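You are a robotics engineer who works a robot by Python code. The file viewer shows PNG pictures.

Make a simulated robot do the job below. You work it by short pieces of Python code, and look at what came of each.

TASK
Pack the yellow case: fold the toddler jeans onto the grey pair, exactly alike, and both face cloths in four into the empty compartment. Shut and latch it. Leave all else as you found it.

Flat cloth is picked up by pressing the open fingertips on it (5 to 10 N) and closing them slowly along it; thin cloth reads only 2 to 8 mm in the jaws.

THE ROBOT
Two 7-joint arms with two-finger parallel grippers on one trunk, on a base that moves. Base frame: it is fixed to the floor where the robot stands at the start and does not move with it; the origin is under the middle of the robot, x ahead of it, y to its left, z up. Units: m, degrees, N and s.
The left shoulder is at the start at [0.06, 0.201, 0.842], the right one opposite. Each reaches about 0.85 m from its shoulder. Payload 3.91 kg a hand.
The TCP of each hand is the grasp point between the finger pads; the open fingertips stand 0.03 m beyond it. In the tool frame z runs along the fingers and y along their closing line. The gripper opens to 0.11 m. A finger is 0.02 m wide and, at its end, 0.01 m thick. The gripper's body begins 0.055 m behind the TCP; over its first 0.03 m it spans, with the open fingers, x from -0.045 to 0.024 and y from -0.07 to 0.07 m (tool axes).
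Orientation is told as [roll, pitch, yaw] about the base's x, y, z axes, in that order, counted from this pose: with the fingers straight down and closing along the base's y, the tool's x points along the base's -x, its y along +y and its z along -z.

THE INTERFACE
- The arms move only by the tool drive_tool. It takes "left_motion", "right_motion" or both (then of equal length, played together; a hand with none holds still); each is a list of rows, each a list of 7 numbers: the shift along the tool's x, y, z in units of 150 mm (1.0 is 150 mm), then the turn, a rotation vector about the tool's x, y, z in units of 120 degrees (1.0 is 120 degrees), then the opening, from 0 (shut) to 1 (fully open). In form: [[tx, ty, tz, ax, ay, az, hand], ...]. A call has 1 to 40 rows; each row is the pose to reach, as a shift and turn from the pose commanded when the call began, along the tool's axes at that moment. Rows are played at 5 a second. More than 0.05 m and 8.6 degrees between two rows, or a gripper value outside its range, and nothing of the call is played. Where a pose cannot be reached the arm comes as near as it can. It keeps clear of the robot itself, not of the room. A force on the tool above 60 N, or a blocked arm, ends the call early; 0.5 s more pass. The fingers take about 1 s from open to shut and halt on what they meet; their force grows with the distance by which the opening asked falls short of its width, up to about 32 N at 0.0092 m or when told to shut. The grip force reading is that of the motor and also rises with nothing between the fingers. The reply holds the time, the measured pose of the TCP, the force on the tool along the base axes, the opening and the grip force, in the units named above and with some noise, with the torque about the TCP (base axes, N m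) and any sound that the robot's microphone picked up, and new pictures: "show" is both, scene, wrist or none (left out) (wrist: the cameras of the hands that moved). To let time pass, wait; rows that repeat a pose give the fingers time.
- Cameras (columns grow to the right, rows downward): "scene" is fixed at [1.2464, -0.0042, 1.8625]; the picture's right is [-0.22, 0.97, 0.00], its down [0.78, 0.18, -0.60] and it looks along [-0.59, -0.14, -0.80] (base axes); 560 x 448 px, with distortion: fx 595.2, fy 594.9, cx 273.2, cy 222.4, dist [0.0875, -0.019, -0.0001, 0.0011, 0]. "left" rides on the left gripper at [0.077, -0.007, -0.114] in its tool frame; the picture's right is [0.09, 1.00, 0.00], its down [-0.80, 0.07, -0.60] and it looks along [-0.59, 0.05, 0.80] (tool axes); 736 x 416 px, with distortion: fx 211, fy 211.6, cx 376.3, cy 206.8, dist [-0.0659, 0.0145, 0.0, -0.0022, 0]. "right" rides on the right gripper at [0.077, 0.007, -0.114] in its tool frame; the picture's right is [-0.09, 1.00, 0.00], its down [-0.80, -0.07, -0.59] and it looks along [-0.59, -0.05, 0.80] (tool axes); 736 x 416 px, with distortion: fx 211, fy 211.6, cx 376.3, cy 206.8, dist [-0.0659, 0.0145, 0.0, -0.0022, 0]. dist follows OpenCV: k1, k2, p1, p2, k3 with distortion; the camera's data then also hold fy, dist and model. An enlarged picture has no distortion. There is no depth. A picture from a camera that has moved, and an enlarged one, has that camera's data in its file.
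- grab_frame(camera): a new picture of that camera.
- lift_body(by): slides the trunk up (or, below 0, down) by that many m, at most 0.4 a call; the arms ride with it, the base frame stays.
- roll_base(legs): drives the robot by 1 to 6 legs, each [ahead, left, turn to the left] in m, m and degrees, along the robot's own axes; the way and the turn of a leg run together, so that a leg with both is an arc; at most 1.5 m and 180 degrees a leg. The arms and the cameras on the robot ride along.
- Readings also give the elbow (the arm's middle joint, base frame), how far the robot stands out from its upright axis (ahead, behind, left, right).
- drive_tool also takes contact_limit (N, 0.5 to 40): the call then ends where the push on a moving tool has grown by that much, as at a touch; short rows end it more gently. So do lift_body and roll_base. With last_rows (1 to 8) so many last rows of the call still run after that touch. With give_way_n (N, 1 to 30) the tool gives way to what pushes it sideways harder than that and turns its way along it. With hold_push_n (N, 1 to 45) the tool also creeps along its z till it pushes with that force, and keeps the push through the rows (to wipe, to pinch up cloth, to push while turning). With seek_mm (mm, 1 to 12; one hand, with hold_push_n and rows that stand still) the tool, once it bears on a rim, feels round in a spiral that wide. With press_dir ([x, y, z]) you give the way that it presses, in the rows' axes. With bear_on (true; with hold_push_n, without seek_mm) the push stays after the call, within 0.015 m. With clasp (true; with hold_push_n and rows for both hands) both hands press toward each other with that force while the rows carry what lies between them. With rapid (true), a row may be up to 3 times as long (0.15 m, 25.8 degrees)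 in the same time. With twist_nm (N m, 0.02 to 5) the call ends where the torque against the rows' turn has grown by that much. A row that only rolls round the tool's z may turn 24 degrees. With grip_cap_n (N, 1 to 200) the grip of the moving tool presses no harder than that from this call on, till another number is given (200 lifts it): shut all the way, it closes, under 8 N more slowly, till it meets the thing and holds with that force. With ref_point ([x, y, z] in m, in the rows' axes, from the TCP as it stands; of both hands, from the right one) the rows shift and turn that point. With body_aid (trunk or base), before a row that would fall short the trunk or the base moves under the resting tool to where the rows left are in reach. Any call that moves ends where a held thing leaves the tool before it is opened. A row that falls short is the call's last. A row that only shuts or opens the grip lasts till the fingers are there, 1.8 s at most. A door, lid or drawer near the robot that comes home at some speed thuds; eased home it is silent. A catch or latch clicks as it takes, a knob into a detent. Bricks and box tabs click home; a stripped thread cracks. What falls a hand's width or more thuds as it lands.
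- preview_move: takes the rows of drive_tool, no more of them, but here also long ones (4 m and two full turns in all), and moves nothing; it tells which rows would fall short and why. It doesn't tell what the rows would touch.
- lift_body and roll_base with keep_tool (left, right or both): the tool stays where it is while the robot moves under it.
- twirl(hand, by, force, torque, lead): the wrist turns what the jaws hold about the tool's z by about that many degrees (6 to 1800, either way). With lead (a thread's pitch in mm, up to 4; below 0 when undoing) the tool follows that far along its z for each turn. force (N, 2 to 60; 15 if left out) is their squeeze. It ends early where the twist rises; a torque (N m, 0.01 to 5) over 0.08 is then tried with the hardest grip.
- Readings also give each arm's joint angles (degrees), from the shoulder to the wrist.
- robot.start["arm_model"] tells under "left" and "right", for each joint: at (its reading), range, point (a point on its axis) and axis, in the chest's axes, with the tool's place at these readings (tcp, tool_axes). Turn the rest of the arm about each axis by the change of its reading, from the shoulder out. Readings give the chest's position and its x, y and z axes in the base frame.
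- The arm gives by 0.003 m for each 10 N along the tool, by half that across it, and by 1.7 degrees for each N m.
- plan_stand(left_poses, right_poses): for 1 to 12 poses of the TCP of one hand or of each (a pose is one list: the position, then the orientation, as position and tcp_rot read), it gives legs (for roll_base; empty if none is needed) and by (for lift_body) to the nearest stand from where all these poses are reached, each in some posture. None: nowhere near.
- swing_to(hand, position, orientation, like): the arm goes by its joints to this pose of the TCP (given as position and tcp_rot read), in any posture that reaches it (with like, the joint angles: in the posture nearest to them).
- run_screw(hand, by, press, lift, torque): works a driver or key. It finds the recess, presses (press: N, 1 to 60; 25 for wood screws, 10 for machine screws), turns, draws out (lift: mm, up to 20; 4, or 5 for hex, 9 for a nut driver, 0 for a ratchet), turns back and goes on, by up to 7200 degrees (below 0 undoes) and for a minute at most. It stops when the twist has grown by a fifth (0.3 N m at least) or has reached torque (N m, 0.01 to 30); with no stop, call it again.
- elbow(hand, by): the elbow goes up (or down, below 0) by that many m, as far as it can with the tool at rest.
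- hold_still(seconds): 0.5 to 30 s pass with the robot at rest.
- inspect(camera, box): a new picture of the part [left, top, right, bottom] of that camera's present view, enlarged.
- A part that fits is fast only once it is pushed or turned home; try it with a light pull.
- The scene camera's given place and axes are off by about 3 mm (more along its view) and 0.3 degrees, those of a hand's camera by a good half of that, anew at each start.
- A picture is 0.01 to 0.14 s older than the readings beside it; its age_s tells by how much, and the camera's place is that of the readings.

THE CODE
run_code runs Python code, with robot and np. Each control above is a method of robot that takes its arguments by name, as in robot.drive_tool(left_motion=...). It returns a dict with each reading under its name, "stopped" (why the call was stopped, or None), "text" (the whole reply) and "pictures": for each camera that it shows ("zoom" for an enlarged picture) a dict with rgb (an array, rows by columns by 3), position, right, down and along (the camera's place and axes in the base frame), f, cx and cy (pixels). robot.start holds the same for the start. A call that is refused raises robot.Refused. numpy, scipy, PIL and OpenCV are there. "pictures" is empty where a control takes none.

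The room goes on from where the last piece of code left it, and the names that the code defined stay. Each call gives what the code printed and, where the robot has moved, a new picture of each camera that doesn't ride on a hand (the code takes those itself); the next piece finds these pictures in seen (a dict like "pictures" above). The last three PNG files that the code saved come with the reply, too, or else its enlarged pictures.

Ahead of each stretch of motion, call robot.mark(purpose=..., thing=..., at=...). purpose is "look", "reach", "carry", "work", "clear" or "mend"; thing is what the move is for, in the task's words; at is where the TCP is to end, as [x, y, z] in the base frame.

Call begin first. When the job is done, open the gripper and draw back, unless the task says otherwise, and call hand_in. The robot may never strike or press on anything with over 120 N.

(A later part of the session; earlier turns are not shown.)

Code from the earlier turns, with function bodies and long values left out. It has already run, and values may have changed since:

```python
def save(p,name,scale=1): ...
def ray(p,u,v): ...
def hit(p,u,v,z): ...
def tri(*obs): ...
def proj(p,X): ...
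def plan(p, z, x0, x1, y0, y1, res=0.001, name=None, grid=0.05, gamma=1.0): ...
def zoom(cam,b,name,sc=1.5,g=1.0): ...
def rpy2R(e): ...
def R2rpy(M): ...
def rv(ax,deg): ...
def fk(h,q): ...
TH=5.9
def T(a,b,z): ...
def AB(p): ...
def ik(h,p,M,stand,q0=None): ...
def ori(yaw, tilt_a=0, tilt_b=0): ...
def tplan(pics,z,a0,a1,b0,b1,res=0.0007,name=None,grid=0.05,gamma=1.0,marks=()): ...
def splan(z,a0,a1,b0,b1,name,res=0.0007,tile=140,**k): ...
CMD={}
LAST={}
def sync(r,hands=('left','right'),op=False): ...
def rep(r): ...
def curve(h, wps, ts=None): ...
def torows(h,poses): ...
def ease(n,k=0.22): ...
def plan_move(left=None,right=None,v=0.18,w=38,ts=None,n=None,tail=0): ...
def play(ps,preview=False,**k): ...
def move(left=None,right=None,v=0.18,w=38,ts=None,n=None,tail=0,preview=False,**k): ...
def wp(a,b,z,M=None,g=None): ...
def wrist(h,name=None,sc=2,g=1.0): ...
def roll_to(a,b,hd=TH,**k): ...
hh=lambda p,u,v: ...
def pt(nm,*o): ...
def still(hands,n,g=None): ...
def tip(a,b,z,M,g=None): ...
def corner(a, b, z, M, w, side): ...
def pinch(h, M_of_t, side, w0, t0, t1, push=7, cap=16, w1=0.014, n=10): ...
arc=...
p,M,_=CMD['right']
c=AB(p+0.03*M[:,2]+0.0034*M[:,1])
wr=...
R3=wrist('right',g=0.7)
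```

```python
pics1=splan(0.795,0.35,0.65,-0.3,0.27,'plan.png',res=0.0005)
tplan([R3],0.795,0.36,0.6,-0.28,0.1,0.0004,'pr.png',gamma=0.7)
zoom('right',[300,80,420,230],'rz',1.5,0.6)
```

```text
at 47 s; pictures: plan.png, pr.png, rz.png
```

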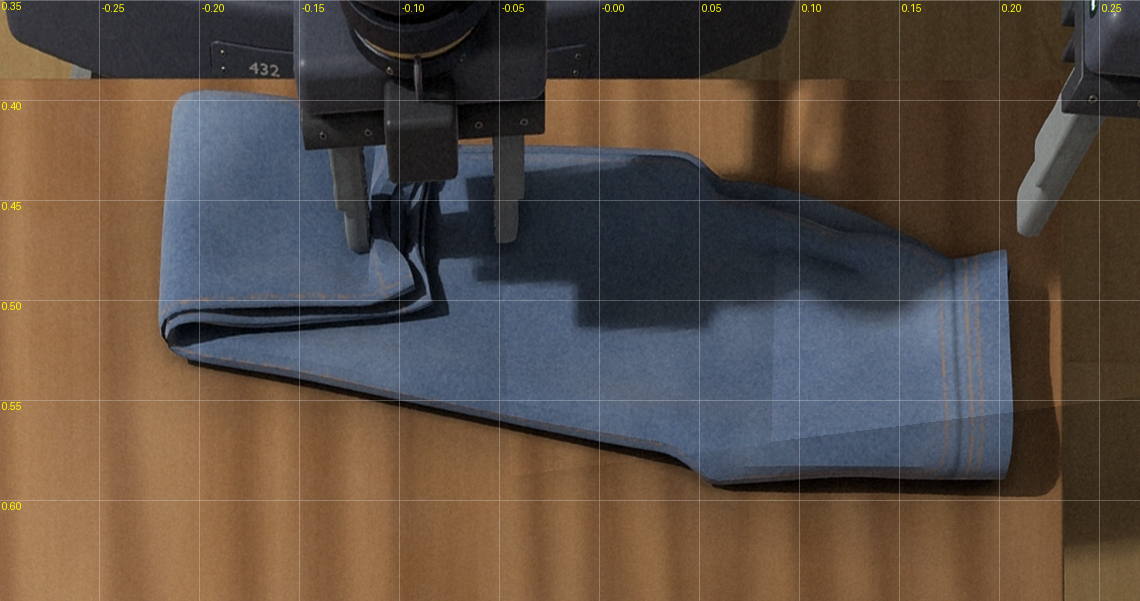

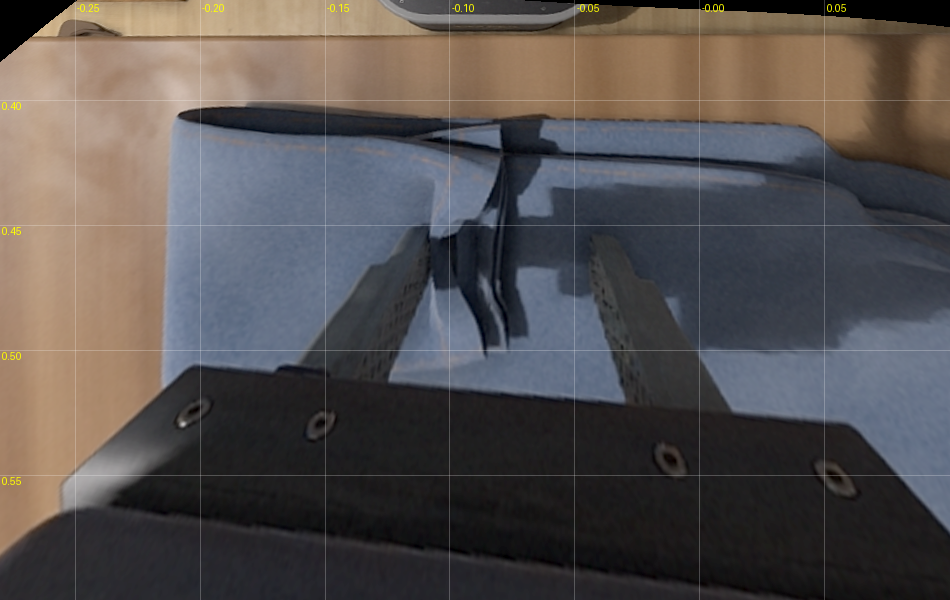

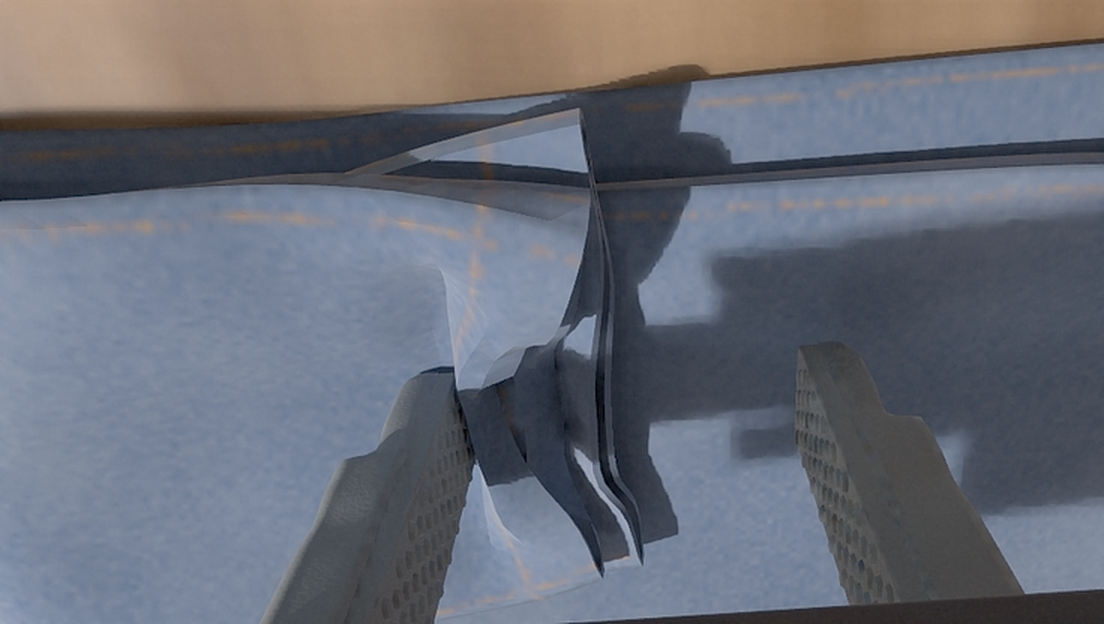

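```python
seqs=dict(left=[tip(0.53,0.19,0.785,ori(0,0,-10)),tip(0.53,0.0,0.95,ori(0,0,15)),tip(0.52,-0.14,0.87,ori(0,0,38)),tip(0.515,-0.175,0.83,ori(0,0,45))],
 right=[tip(0.45,-0.52,0.96,ori(0)),tip(0.49,-0.19,0.79,ori(0,0,35)),tip(0.49,-0.1,1.0,ori(0,0,10)),tip(0.67,-0.43,1.09,ori(0,0,10)),tip(0.67,-0.45,0.98,ori(0,0,10)),tip(0.67,-0.58,0.84,ori(0,0,15))])
for st in [(0.11,-0.21,TH,0.8416),(0.11,-0.21,TH,0.96),(0.13,-0.18,TH,0.96),(0.15,-0.18,TH,1.0)]:
    print(st)
    for h,seq in seqs.items():
        q=np.array(LAST[h+'_joint angles'])
        for p,M,_ in seq:
            q,e=ik(h,p,M,st,q);print('  ',h,q.round(0),round(e,1))
```

```text
(0.11, -0.21, 5.9, 0.8416)
   left [ 19.  16.  -8.  88.  -7.  71. -24.] 0.0
   left [-20.  15.   5.  81. -33. 100.  24.] 0.0
   left [-41.  39.   4.  81. -41. 105.  51.] 0.0
   left [-45.  49.   3.  78. -42. 106.  57.] 0.0
   right [-58.  -7. -47.  89. -25.  99.   8.] 0.0
   right [-48.  24. -33. 113.  37.  48.  -7.] 0.0
   right [-66.  37. -32.  57.  11.  97.  39.] 0.0
   right [-18.  34. -18.  28.  -0. 112.   3.] 61.4
   right [-11.  40. -18.  30.   1. 111.  -2.] 0.0
   right [  8.  39. -18.  47.   6.  93. -21.] 0.0
(0.11, -0.21, 5.9, 0.96)
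   left [ 26.  27.  -5.  96.  -8.  53. -25.] 0.0
   left [-15.  18.   5.  99. -35.  80.  31.] 0.0
   left [-38.  48.   2.  91. -42.  89.  60.] 0.0
   left [-42.  60.   1.  84. -42.  92.  65.] 0.0
   right [-54.  -6. -54. 108. -25.  77.   6.] 0.0
   right [-28.  37. -15. 118.  50.  31. -29.] 0.0
   right [-60.  35. -21.  80.   4.  75.  41.] 0.0
   right [-16.  39. -23.  35.   5. 108.  -1.] 0.0
   right [-14.  36. -24.  59.   4.  87.  -6.] 0.0
   right [  9.  44. -22.  61.  11.  76. -27.] 0.0
(0.13, -0.18, 5.9, 0.96)
   left [ 23.  23.  -5. 103.  -9.  49. -22.] 0.0
   left [-19.  17.   6. 101. -34.  80.  36.] 0.0
   left [-42.  50.   3.  90. -39.  90.  63.] 0.0
   left [-46.  62.   2.  82. -39.  94.  67.] 0.0
   right [-48. -11. -51. 109. -29.  79.   4.] 0.0
   right [-30.  34. -22. 124.  55.  34. -37.] 0.0
   right [-74.  32. -40.  87.  13.  74.  33.] 0.0
   right [-22.  37. -44.  41.  16. 107. -10.] 0.0
   right [-22.  36. -45.  63.  15.  87. -17.] 0.0
   right [  4.  45. -40.  62.  23.  78. -38.] 0.0
(0.15, -0.18, 5.9, 1.0)
   left [ 27.  26.  -4. 108. -10.  41. -24.] 0.0
   left [-17.  17.   7. 109. -35.  73.  41.] 0.0
   left [-42.  52.   4.  95. -40.  85.  69.] 0.0
   left [-46.  65.   3.  86. -39.  89.  72.] 0.0
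   right [-45. -13. -51. 117. -32.  72.   5.] 0.0
   right [-28.  40. -22. 128.  71.  30. -56.] 0.0
   right [-70.  30. -32.  96.   9.  65.  37.] 0.0
   right [-24.  30. -38.  58.   8.  96.  -9.] 0.0
   right [-20.  32. -38.  74.   9.  78. -15.] 0.0
   right [  8.  44. -32.  70.  19.  70. -38.] 0.0
at 47 s; pictures: none, as the robot has not moved
```

```python
seqs2=dict(left=seqs['left']+[tip(0.78,-0.10,0.781,ori(-90)),tip(0.78,0.185,0.781,ori(-90)),tip(0.53,0.185,0.81,ori(-90)),tip(0.76,0.185,0.80,ori(-90,-35))],
 right=seqs['right']+[tip(0.78,-0.30,0.781,ori(90)),tip(0.78,-0.015,0.781,ori(90)),tip(0.53,-0.015,0.81,ori(90)),tip(0.76,-0.015,0.80,ori(90,-35)),tip(0.87,-0.5,0.93,ori(0,25)),tip(0.87,-0.5,0.80,ori(0,20))])
for st in [(0.16,-0.11,TH,0.99)]:
    print(st)
    for h,seq in seqs2.items():
        q=np.array(LAST[h+'_joint angles'])
        for p,M,_ in seq:
            q,e=ik(h,p,M,st,q);print('  ',h,AB(p),q.round(0),round(e,1))
```

```text
(0.16, -0.11, 5.9, 0.99)
   left [0.53   0.1952 0.8145] [ 17.  23.  -5. 117. -13.  37. -12.] 0.0
   left [ 0.53   -0.0078  0.979 ] [-24.  22.  12. 106. -33.  78.  50.] 0.0
   left [ 0.52   -0.1585  0.8936] [-47.  59.   7.  83. -36.  92.  71.] 0.0
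   left [ 0.515  -0.1962  0.8512] [-51.  72.   6.  72. -36.  97.  72.] 0.0
   left [ 0.78  -0.1    0.811] [-12.  72.  16.  48. -36.  72. -57.] 0.0
   left [0.78  0.185 0.811] [ 14.  57.  13.  58. -34.  67. -83.] 0.0
   left [0.53  0.185 0.84 ] [ 21.  20.  10. 119. -35.  43. -75.] 0.0
   left [0.7772 0.185  0.8246] [   4.   79.  -26.   17.    0.  112. -100.] 35.1
   right [ 0.45 -0.52  0.99] [-38. -14. -56. 110. -32.  74.  -9.] 0.0
   right [ 0.49   -0.2072  0.8146] [-20.  33. -28. 131.  59.  35. -57.] 0.0
   right [ 0.49   -0.1052  1.0295] [-69.  19. -34. 104.   2.  66.  35.] 0.0
   right [ 0.67   -0.4352  1.1195] [-15.  29. -39.  53.   8. 100. -17.] 0.0
   right [ 0.67   -0.4552  1.0095] [-12.  30. -39.  70.   9.  82. -23.] 0.0
   right [ 0.67   -0.5878  0.869 ] [ 16.  46. -34.  60.  20.  77. -44.] 0.0
   right [ 0.78  -0.3    0.811] [ -7.  59. -10.  60. -13.  62. -82.] 0.0
   right [ 0.78  -0.015  0.811] [-29.  85.  -7.  25. -10.  80. -60.] 0.0
   right [ 0.53  -0.015  0.84 ] [-50.  51.  -9.  97. -10.  47. -39.] 0.0
   right [ 0.7772 -0.015   0.8246] [-23.  94.  -3.   5.  -0. 112. -62.] 76.1
   right [ 0.8573 -0.5     0.9572] [  3.  50. -25.  44.  10.  58. -22.] 0.0
   right [ 0.8597 -0.5     0.8282] [  8.  62. -24.  44.  11.  51. -23.] 0.0
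at 47 s; pictures: none, as the robot has not moved
```

```python
r=move(right=[corner(0.462,-0.096,0.802,ori(0,0,6),0.062,-1),corner(0.462,-0.082,0.806,ori(0,0,4),0.062,-1),corner(0.462,-0.078,0.83,ori(0,0,0),0.062,-1)],v=0.08)
robot.mark(purpose='reach',thing='toddler jeans',at=T(0.53,0.195,0.83).tolist())
r=robot.lift_body(by=0.14,keep_tool='left');sync(r);rep(r)
r=roll_to(0.155,-0.115,keep_tool='left')
R3=wrist('right',g=0.7);L3=wrist('left')
pics1=splan(0.795,0.35,0.65,-0.3,0.27,'plan.png',res=0.0005)
```

```text
t 48.6 stopped None
  left abz [0.5302 0.2214 0.9288] rpy [-4.7, -0.4, 5.8] F [0.2, -0.7, 0.1] w 0.0558 gf 0.0 q [1.0, 13.7, -2.0, 78.3, -14.9, 86.9, -2.5]
  right abz [ 0.4602 -0.0477  0.8573] rpy [-0.2, -0.2, 6.0] F [-0.3, 0.4, -0.2] w 0.0619 gf 0.1 q [-74.2, 39.5, -46.6, 89.9, 11.0, 72.2, 27.6]
   ["right joints allow a turn about the tool's z of: [180.0, -230.0]"]
t 51.2 stopped None
  left abz [0.5303 0.2216 0.9278] rpy [-4.8, -0.2, 5.7] F [0.0, 0.0, 0.2] w 0.0558 gf 0.1 q [7.0, 19.9, -3.3, 95.2, -15.7, 62.9, -3.4]
  right abz [ 0.4611 -0.0478  0.9972] rpy [-0.2, 0.0, 6.0] F [-0.1, 0.3, 0.1] w 0.0619 gf 0.1 q [-74.4, 39.9, -47.3, 89.7, 11.5, 72.5, 27.1]
t 54.5 stopped stopped in leg 1: the robot was blocked (the scanner: something stands in the base's way); the commanded pose is now the measured one
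  left abz [0.53   0.2211 0.9284] rpy [-4.8, -0.2, 5.7] F [-0.4, -0.4, 0.1] w 0.0558 gf 0.0 q [8.7, 14.1, -4.2, 102.2, -15.9, 61.1, -5.5]
  right abz [ 0.499  -0.0589  0.9975] rpy [-0.2, 0.0, 6.0] F [-0.2, 0.2, 0.4] w 0.0619 gf 0.1 q [-74.4, 39.9, -47.3, 89.6, 11.5, 72.6, 27.1]
   ['stops so far: 1', "stopped in leg 1: the robot was blocked (the scanner: something stands in the base's way); the commanded pose is now the measured one"]
[0.1188, -0.0893, 5.8] [ 0.109 -0.101  0.   ] [0.1249, -0.0876, 0.981]
at 54 s; pictures: scene, right.png, left.png, plan.png
```

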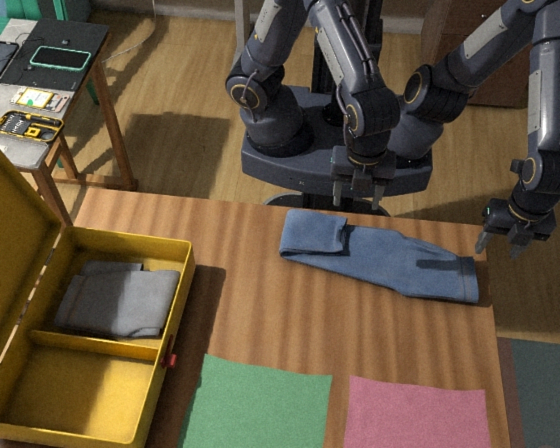

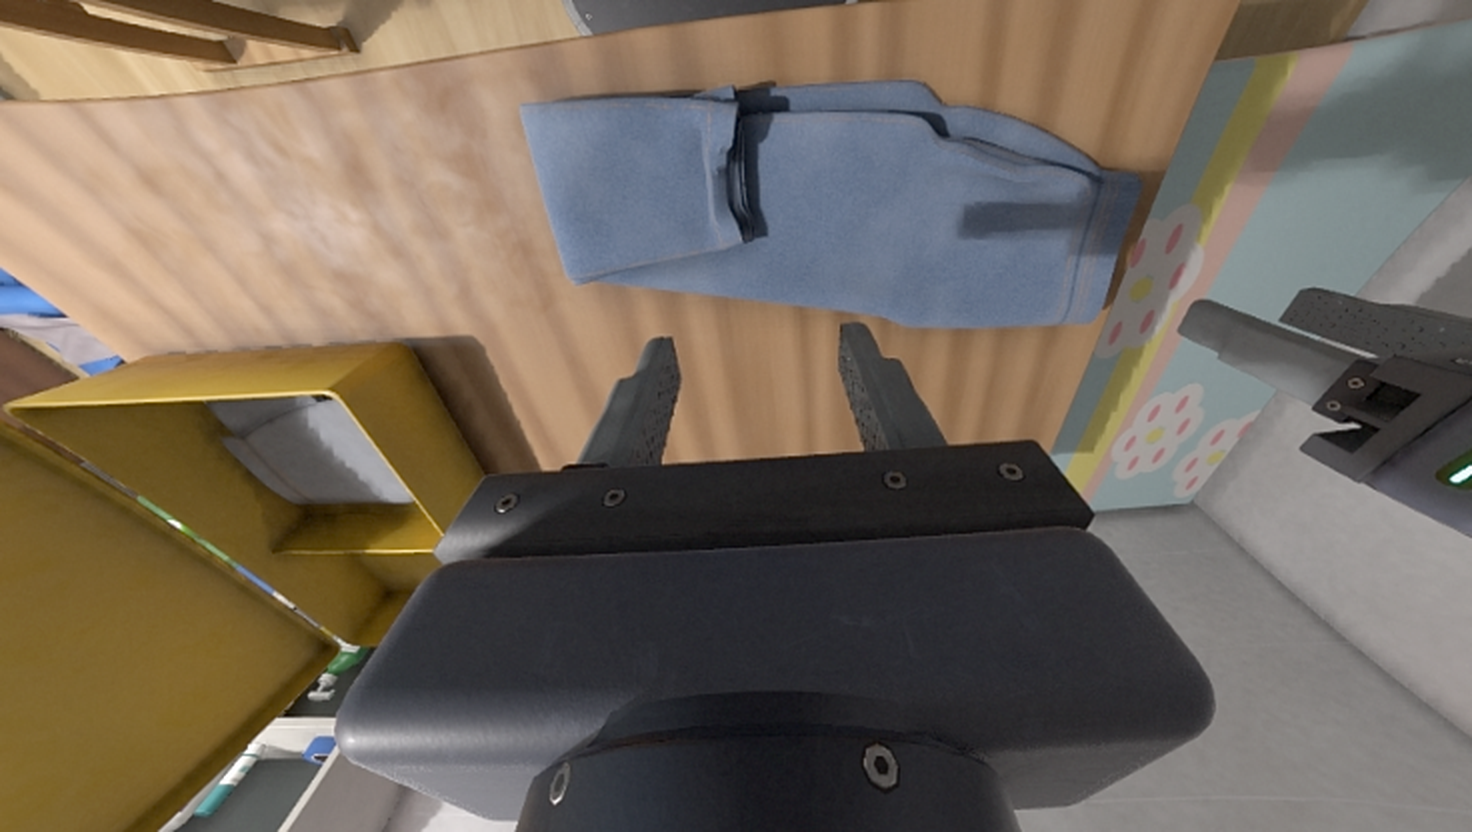

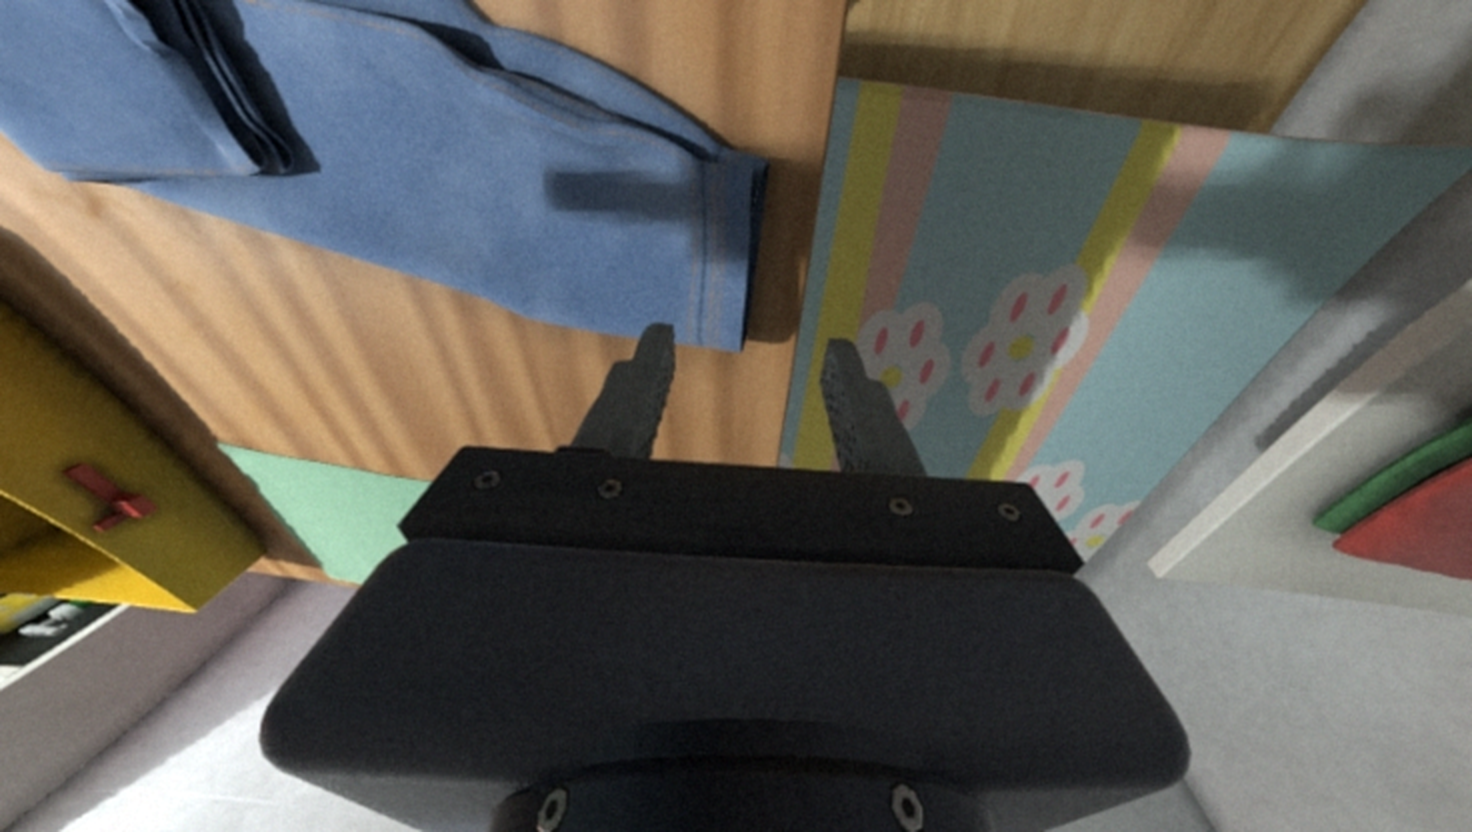

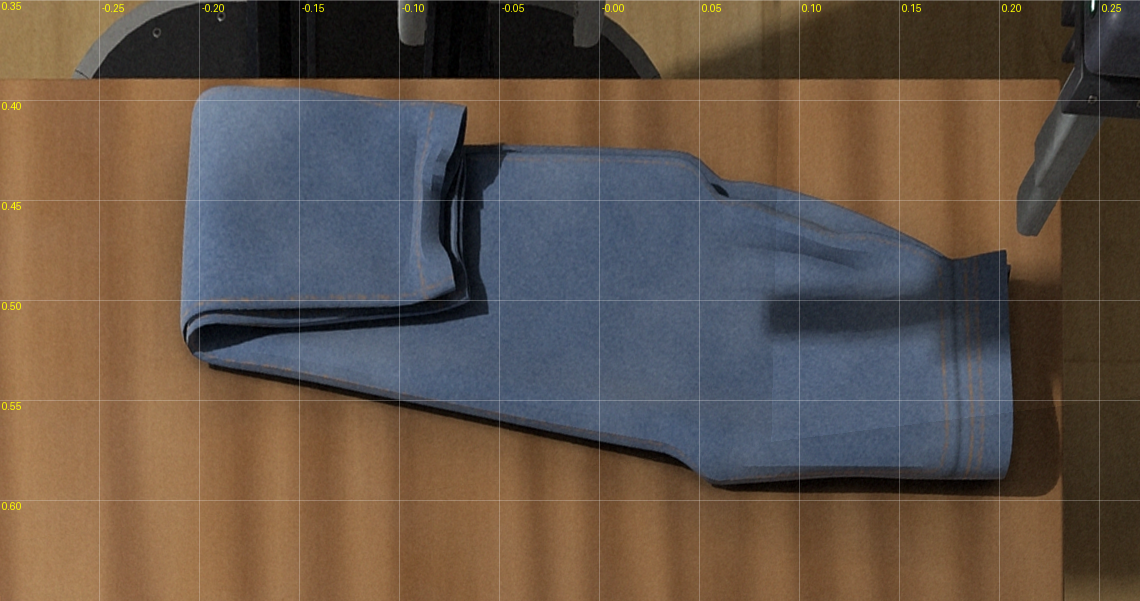

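```python
AW=0.53
pre=corner(AW,0.167,0.815,ori(0,0,-4.2),0.055,-1)
arc=[tip(AW,0.16,0.835,ori(0,0,-10)),tip(0.526,0.10,0.905,ori(0,0,0)),tip(0.519,0.0,0.935,ori(0,0,13)),tip(0.511,-0.10,0.905,ori(0,0,30)),tip(0.506,-0.158,0.84,ori(0,0,45))]
park=wp(0.49,-0.50,1.0,ori(0,0,0),0.055)
move([pre]+arc,[park]*6,preview=True,n=40,ts=[4,5,6,7,8,9])
r=move([pre],[park],v=0.23)
R4=wrist('right',g=0.7);L3=wrist('left')
tplan([L3],0.795,0.42,0.62,0.05,0.27,0.0004,'pl.png',marks=[(AW,0.167),(AW,0.222)])
```

```text
preview 40 rows: every row is in reach
t 57.2 stopped None
  left abz [0.5299 0.1958 0.8428] rpy [-4.3, 0.0, 5.7] F [-0.4, -0.2, 0.3] w 0.0558 gf 0.1 q [8.5, 23.2, -5.5, 109.2, -18.6, 45.4, -0.8]
  right abz [ 0.4896 -0.501   0.9997] rpy [0.2, 0.0, 6.0] F [0.3, 0.3, -0.1] w 0.0558 gf 0.2 q [-41.4, 10.5, -69.4, 96.3, -8.2, 70.9, -24.9]
   ["left joints allow a turn about the tool's z of: [210.0, -240.0]", "right joints allow a turn about the tool's z of: [260.0, -150.0]", 'stops so far: 1']
at 57 s; pictures: scene, right.png, left.png, pl.png
```

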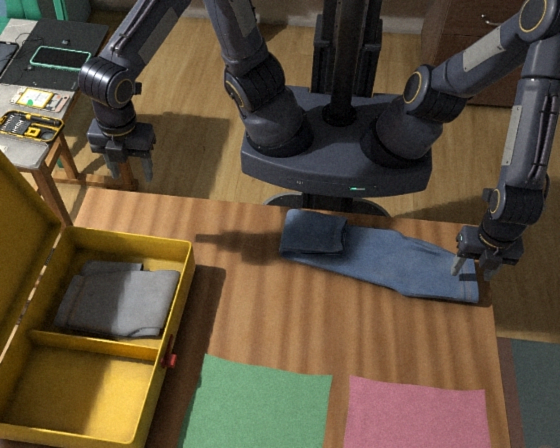

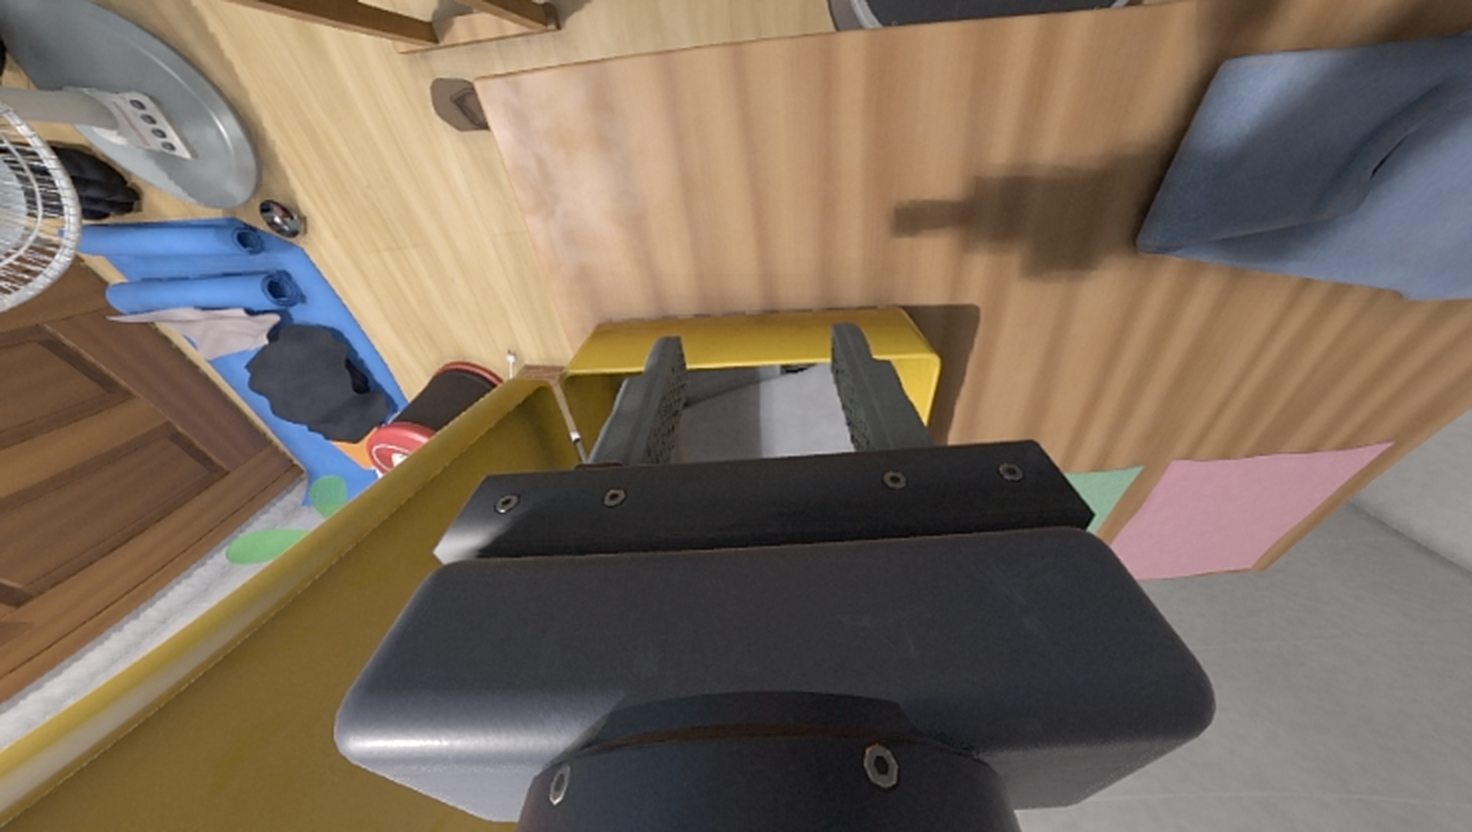

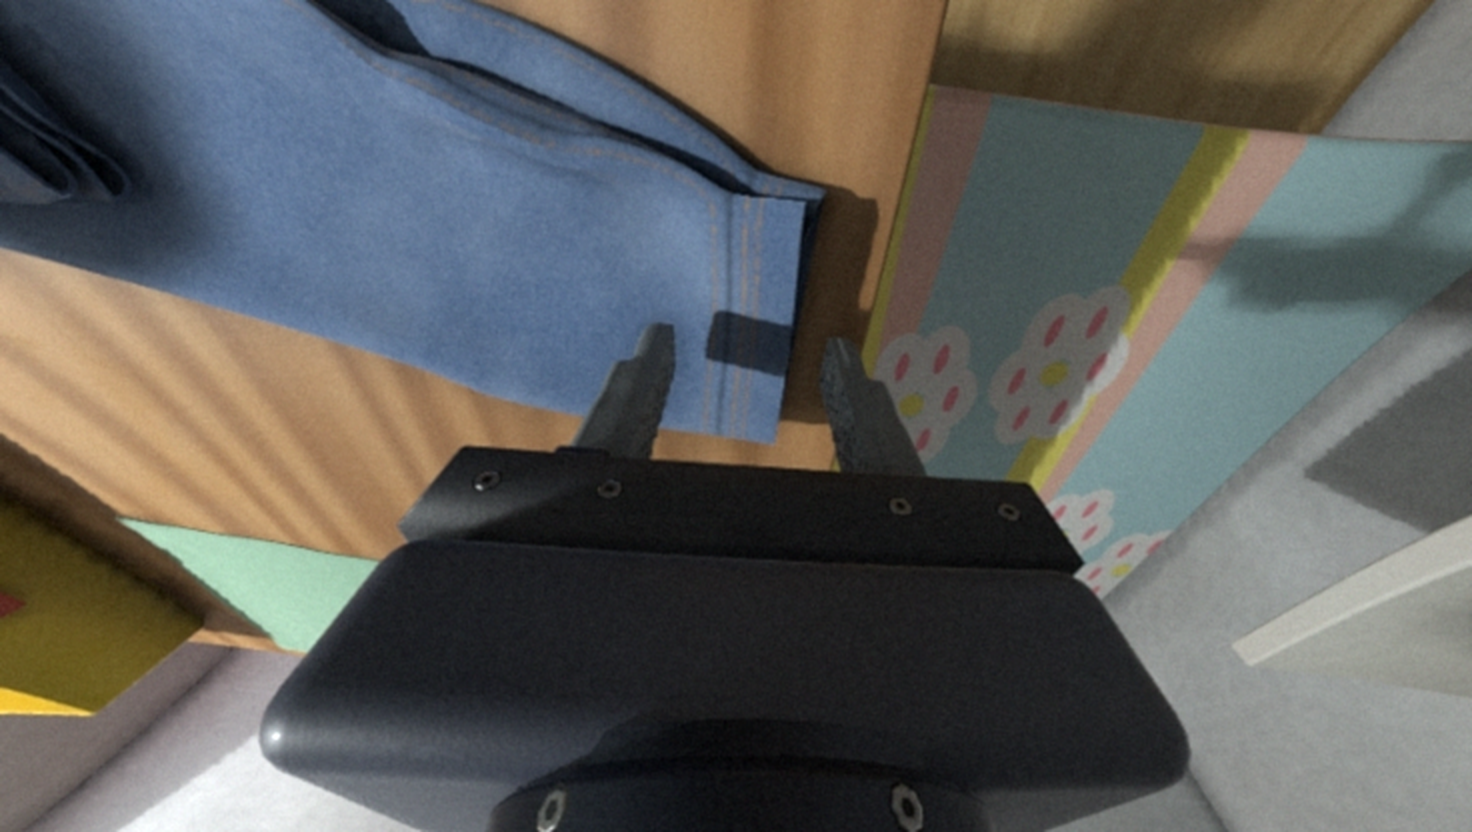

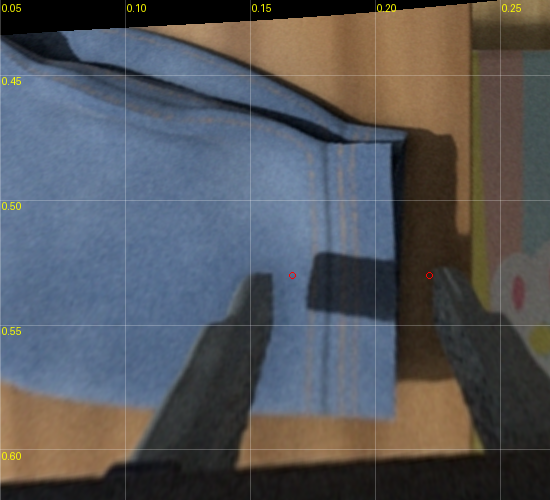

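```python
move(left=[corner(AW,0.167,0.793,ori(0,0,-4.2),0.055,-1)],v=0.06)
r=play(still(['left'],6),hold_push_n=6)
p,M,_=CMD['left'];print('inner corner',AB(p+0.03*M[:,2]-0.0275*M[:,1]),'outer',AB(p+0.03*M[:,2]+0.0375*M[:,1]),r['left_wrist_torque'])
L3=wrist('left','l_a.png')
if r['left_ft_force'][2]>4:
    rows=pinch('left',lambda t:ori(0,0,-t),-1,0.055,4.0,None,n=11)
    rows=[(p-np.array([0,0,0.0005]),M,g) for p,M,g in rows]
    r=play({'left':rows},hold_push_n=7,grip_cap_n=16)
    L3=wrist('left')
    zoom('scene',[410,225,520,313],'sz',1.5,0.6)
```

```text
t 58.0 stopped None
  left abz [0.5298 0.1962 0.8207] rpy [-4.3, 0.0, 5.7] F [-0.6, -0.1, 0.3] w 0.0558 gf 0.1 q [9.4, 26.0, -6.0, 109.9, -19.1, 41.7, -0.7]
  right abz [ 0.4895 -0.5008  0.9996] rpy [0.1, -0.1, 6.0] F [0.1, 0.3, 0.0] w 0.0558 gf 0.0 q [-41.7, 10.4, -69.5, 96.4, -8.4, 70.8, -24.7]
   ["left joints allow a turn about the tool's z of: [200.0, -240.0]", 'stops so far: 1']
t 59.7 stopped None
  left abz [0.5296 0.1956 0.8133] rpy [-4.5, -0.1, 5.8] F [0.4, 0.9, 4.7] w 0.0558 gf 0.0 q [9.7, 27.0, -6.1, 110.1, -19.1, 40.3, -0.8]
  right abz [ 0.4894 -0.5008  0.9996] rpy [0.1, -0.1, 6.0] F [0.1, 0.3, -0.1] w 0.0558 gf 0.0 q [-41.6, 10.4, -69.5, 96.4, -8.4, 70.8, -24.7]
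   ["left joints allow a turn about the tool's z of: [200.0, -240.0]", 'stops so far: 1']
inner corner [0.5296 0.1658 0.7856] outer [0.5297 0.2306 0.7805] [-0.14, -0.01, 0.01]
t 62.8 stopped None
  left abz [0.5306 0.1781 0.8146] rpy [-10.7, -0.1, 5.8] F [0.1, 1.0, 7.6] w 0.0112 gf 14.6 q [13.9, 27.2, -1.7, 109.6, -12.5, 41.3, -6.2]
  right abz [ 0.4893 -0.5008  0.9997] rpy [0.1, -0.1, 6.0] F [0.0, 0.4, -0.2] w 0.0558 gf 0.1 q [-41.6, 10.5, -69.5, 96.4, -8.4, 70.8, -24.7]
   ["left joints allow a turn about the tool's z of: [210.0, -240.0]", 'stops so far: 1']
at 63 s; pictures: scene, l_a.png, left.png, sz.png
```

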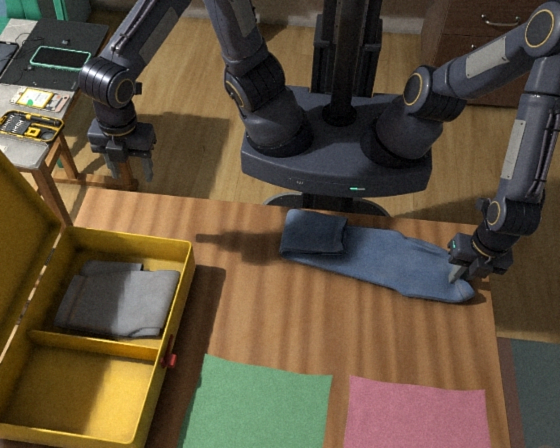

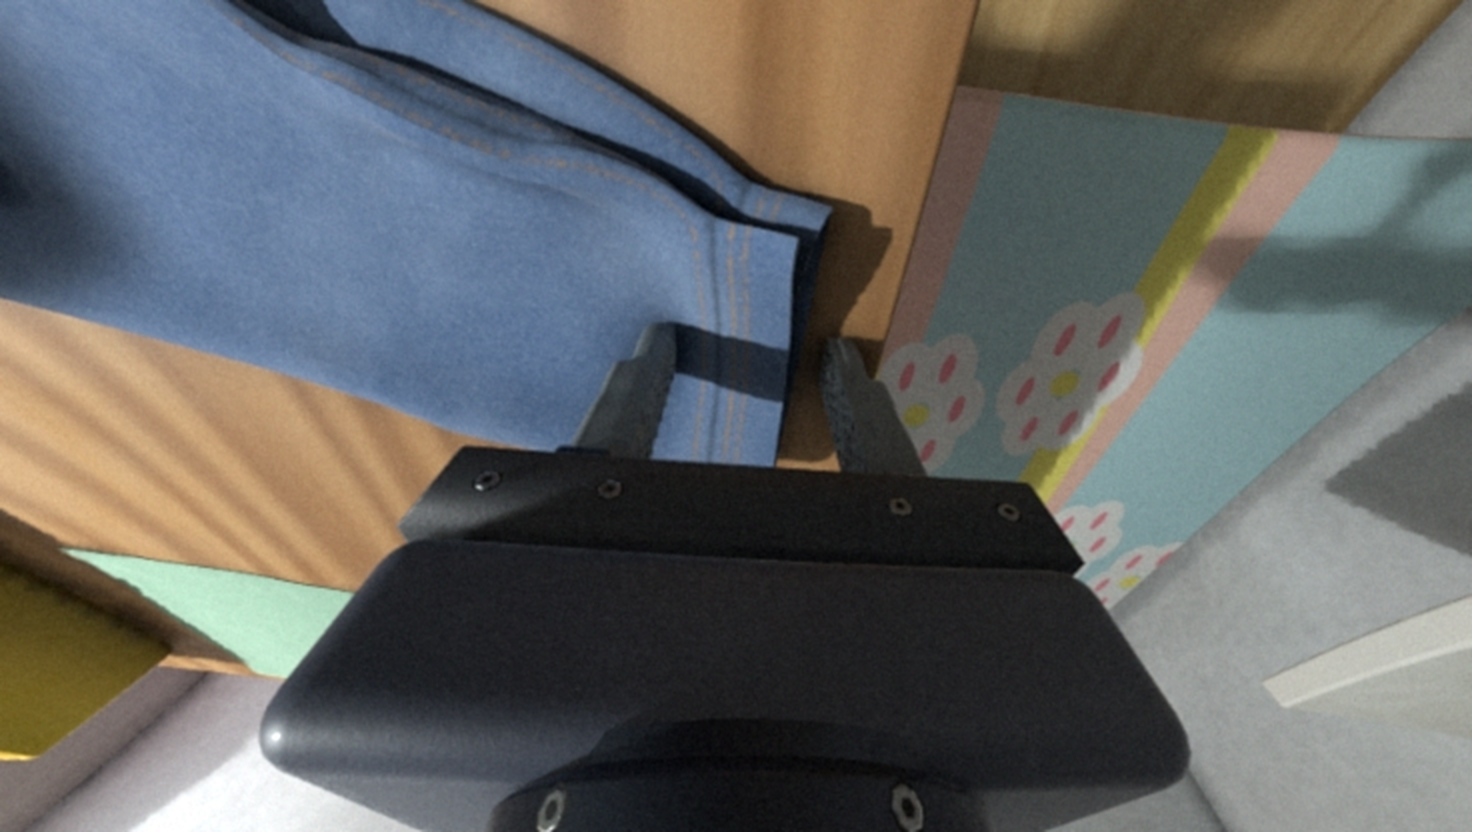

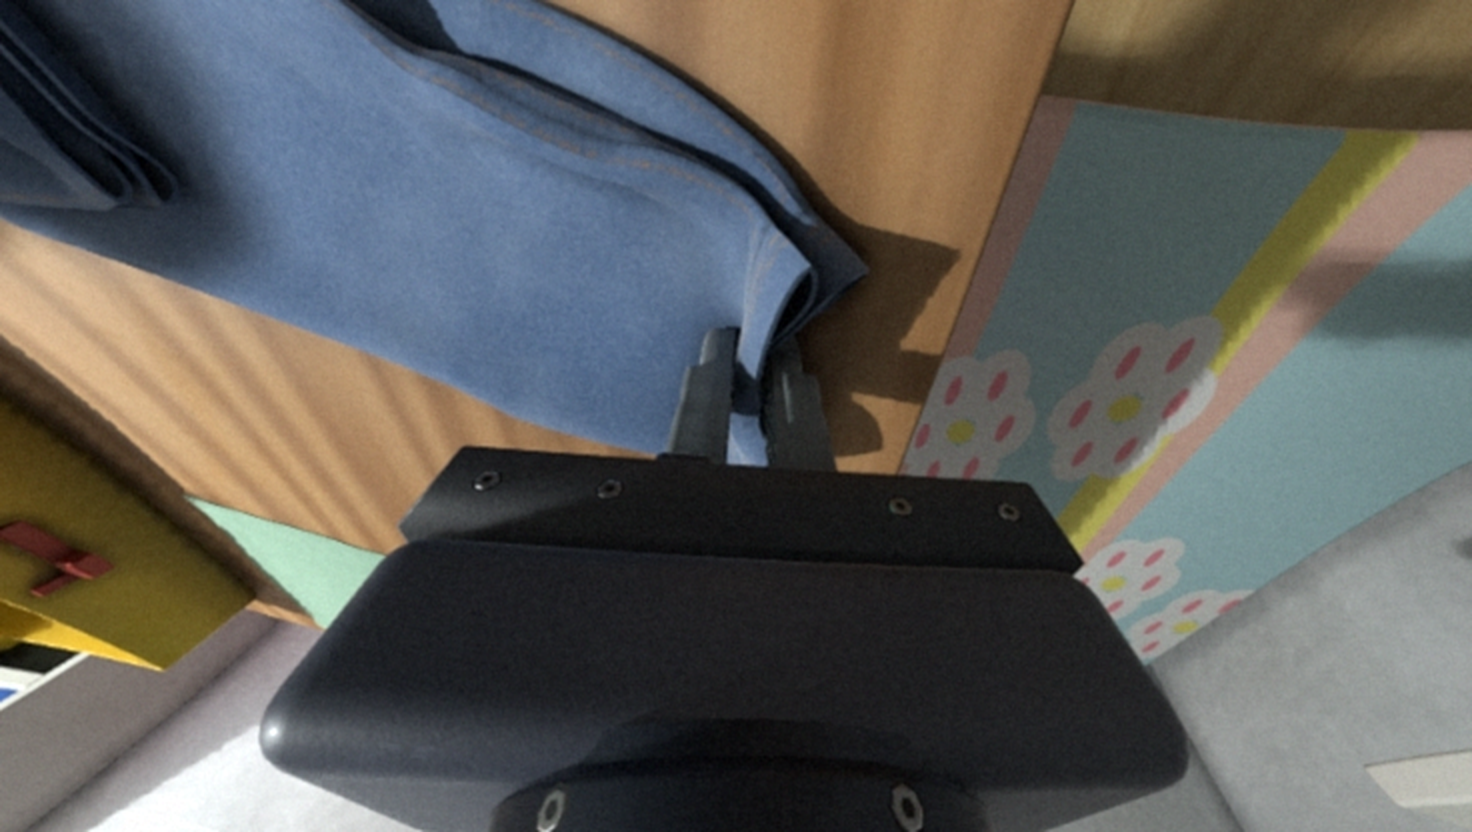

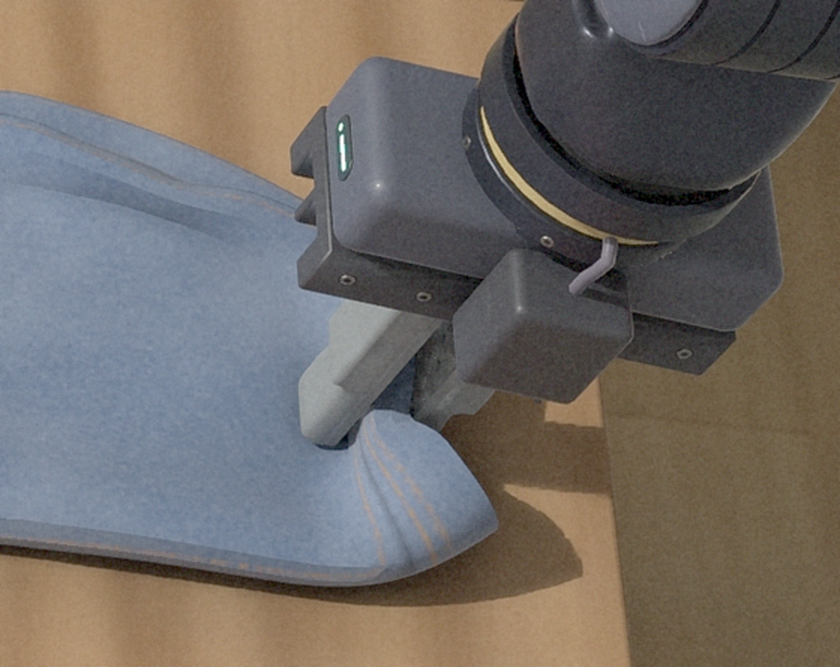

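```python
CMD['left']=(CMD['left'][0]-np.array([0,0,0.002]),CMD['left'][1],0.0)
arc=[tip(AW,0.158,0.835,ori(0,0,-10)),tip(0.526,0.10,0.905,ori(0,0,0)),tip(0.519,0.0,0.938,ori(0,0,13)),tip(0.511,-0.10,0.908,ori(0,0,30)),tip(0.506,-0.155,0.842,ori(0,0,45))]
robot.mark(purpose='work',thing='toddler jeans',at=arc[-1][0].tolist())
r=move(left=arc,v=0.17,w=30,ts=[0.7,1.7,2.8,3.9,4.9])
L3=wrist('left');R4=wrist('right',g=0.7)
pics1=splan(0.80,0.35,0.65,-0.3,0.1,'plan.png',res=0.0004)
```

```text
t 67.3 stopped None
  left abz [ 0.507  -0.1771  0.8627] rpy [45.0, 0.1, 5.9] F [-0.5, -0.1, -0.6] w 0.0105 gf 14.3 q [-50.3, 69.9, 0.6, 68.8, -35.8, 98.5, 65.3]
  right abz [ 0.4896 -0.5019  0.9993] rpy [0.2, -0.1, 6.0] F [0.2, 0.3, 0.3] w 0.0558 gf 0.1 q [-41.8, 10.4, -69.5, 96.4, -8.5, 70.8, -24.6]
   ["left joints allow a turn about the tool's z of: [250.0, -140.0]", 'stops so far: 1']
at 67 s; pictures: scene, left.png, right.png, plan.png
```

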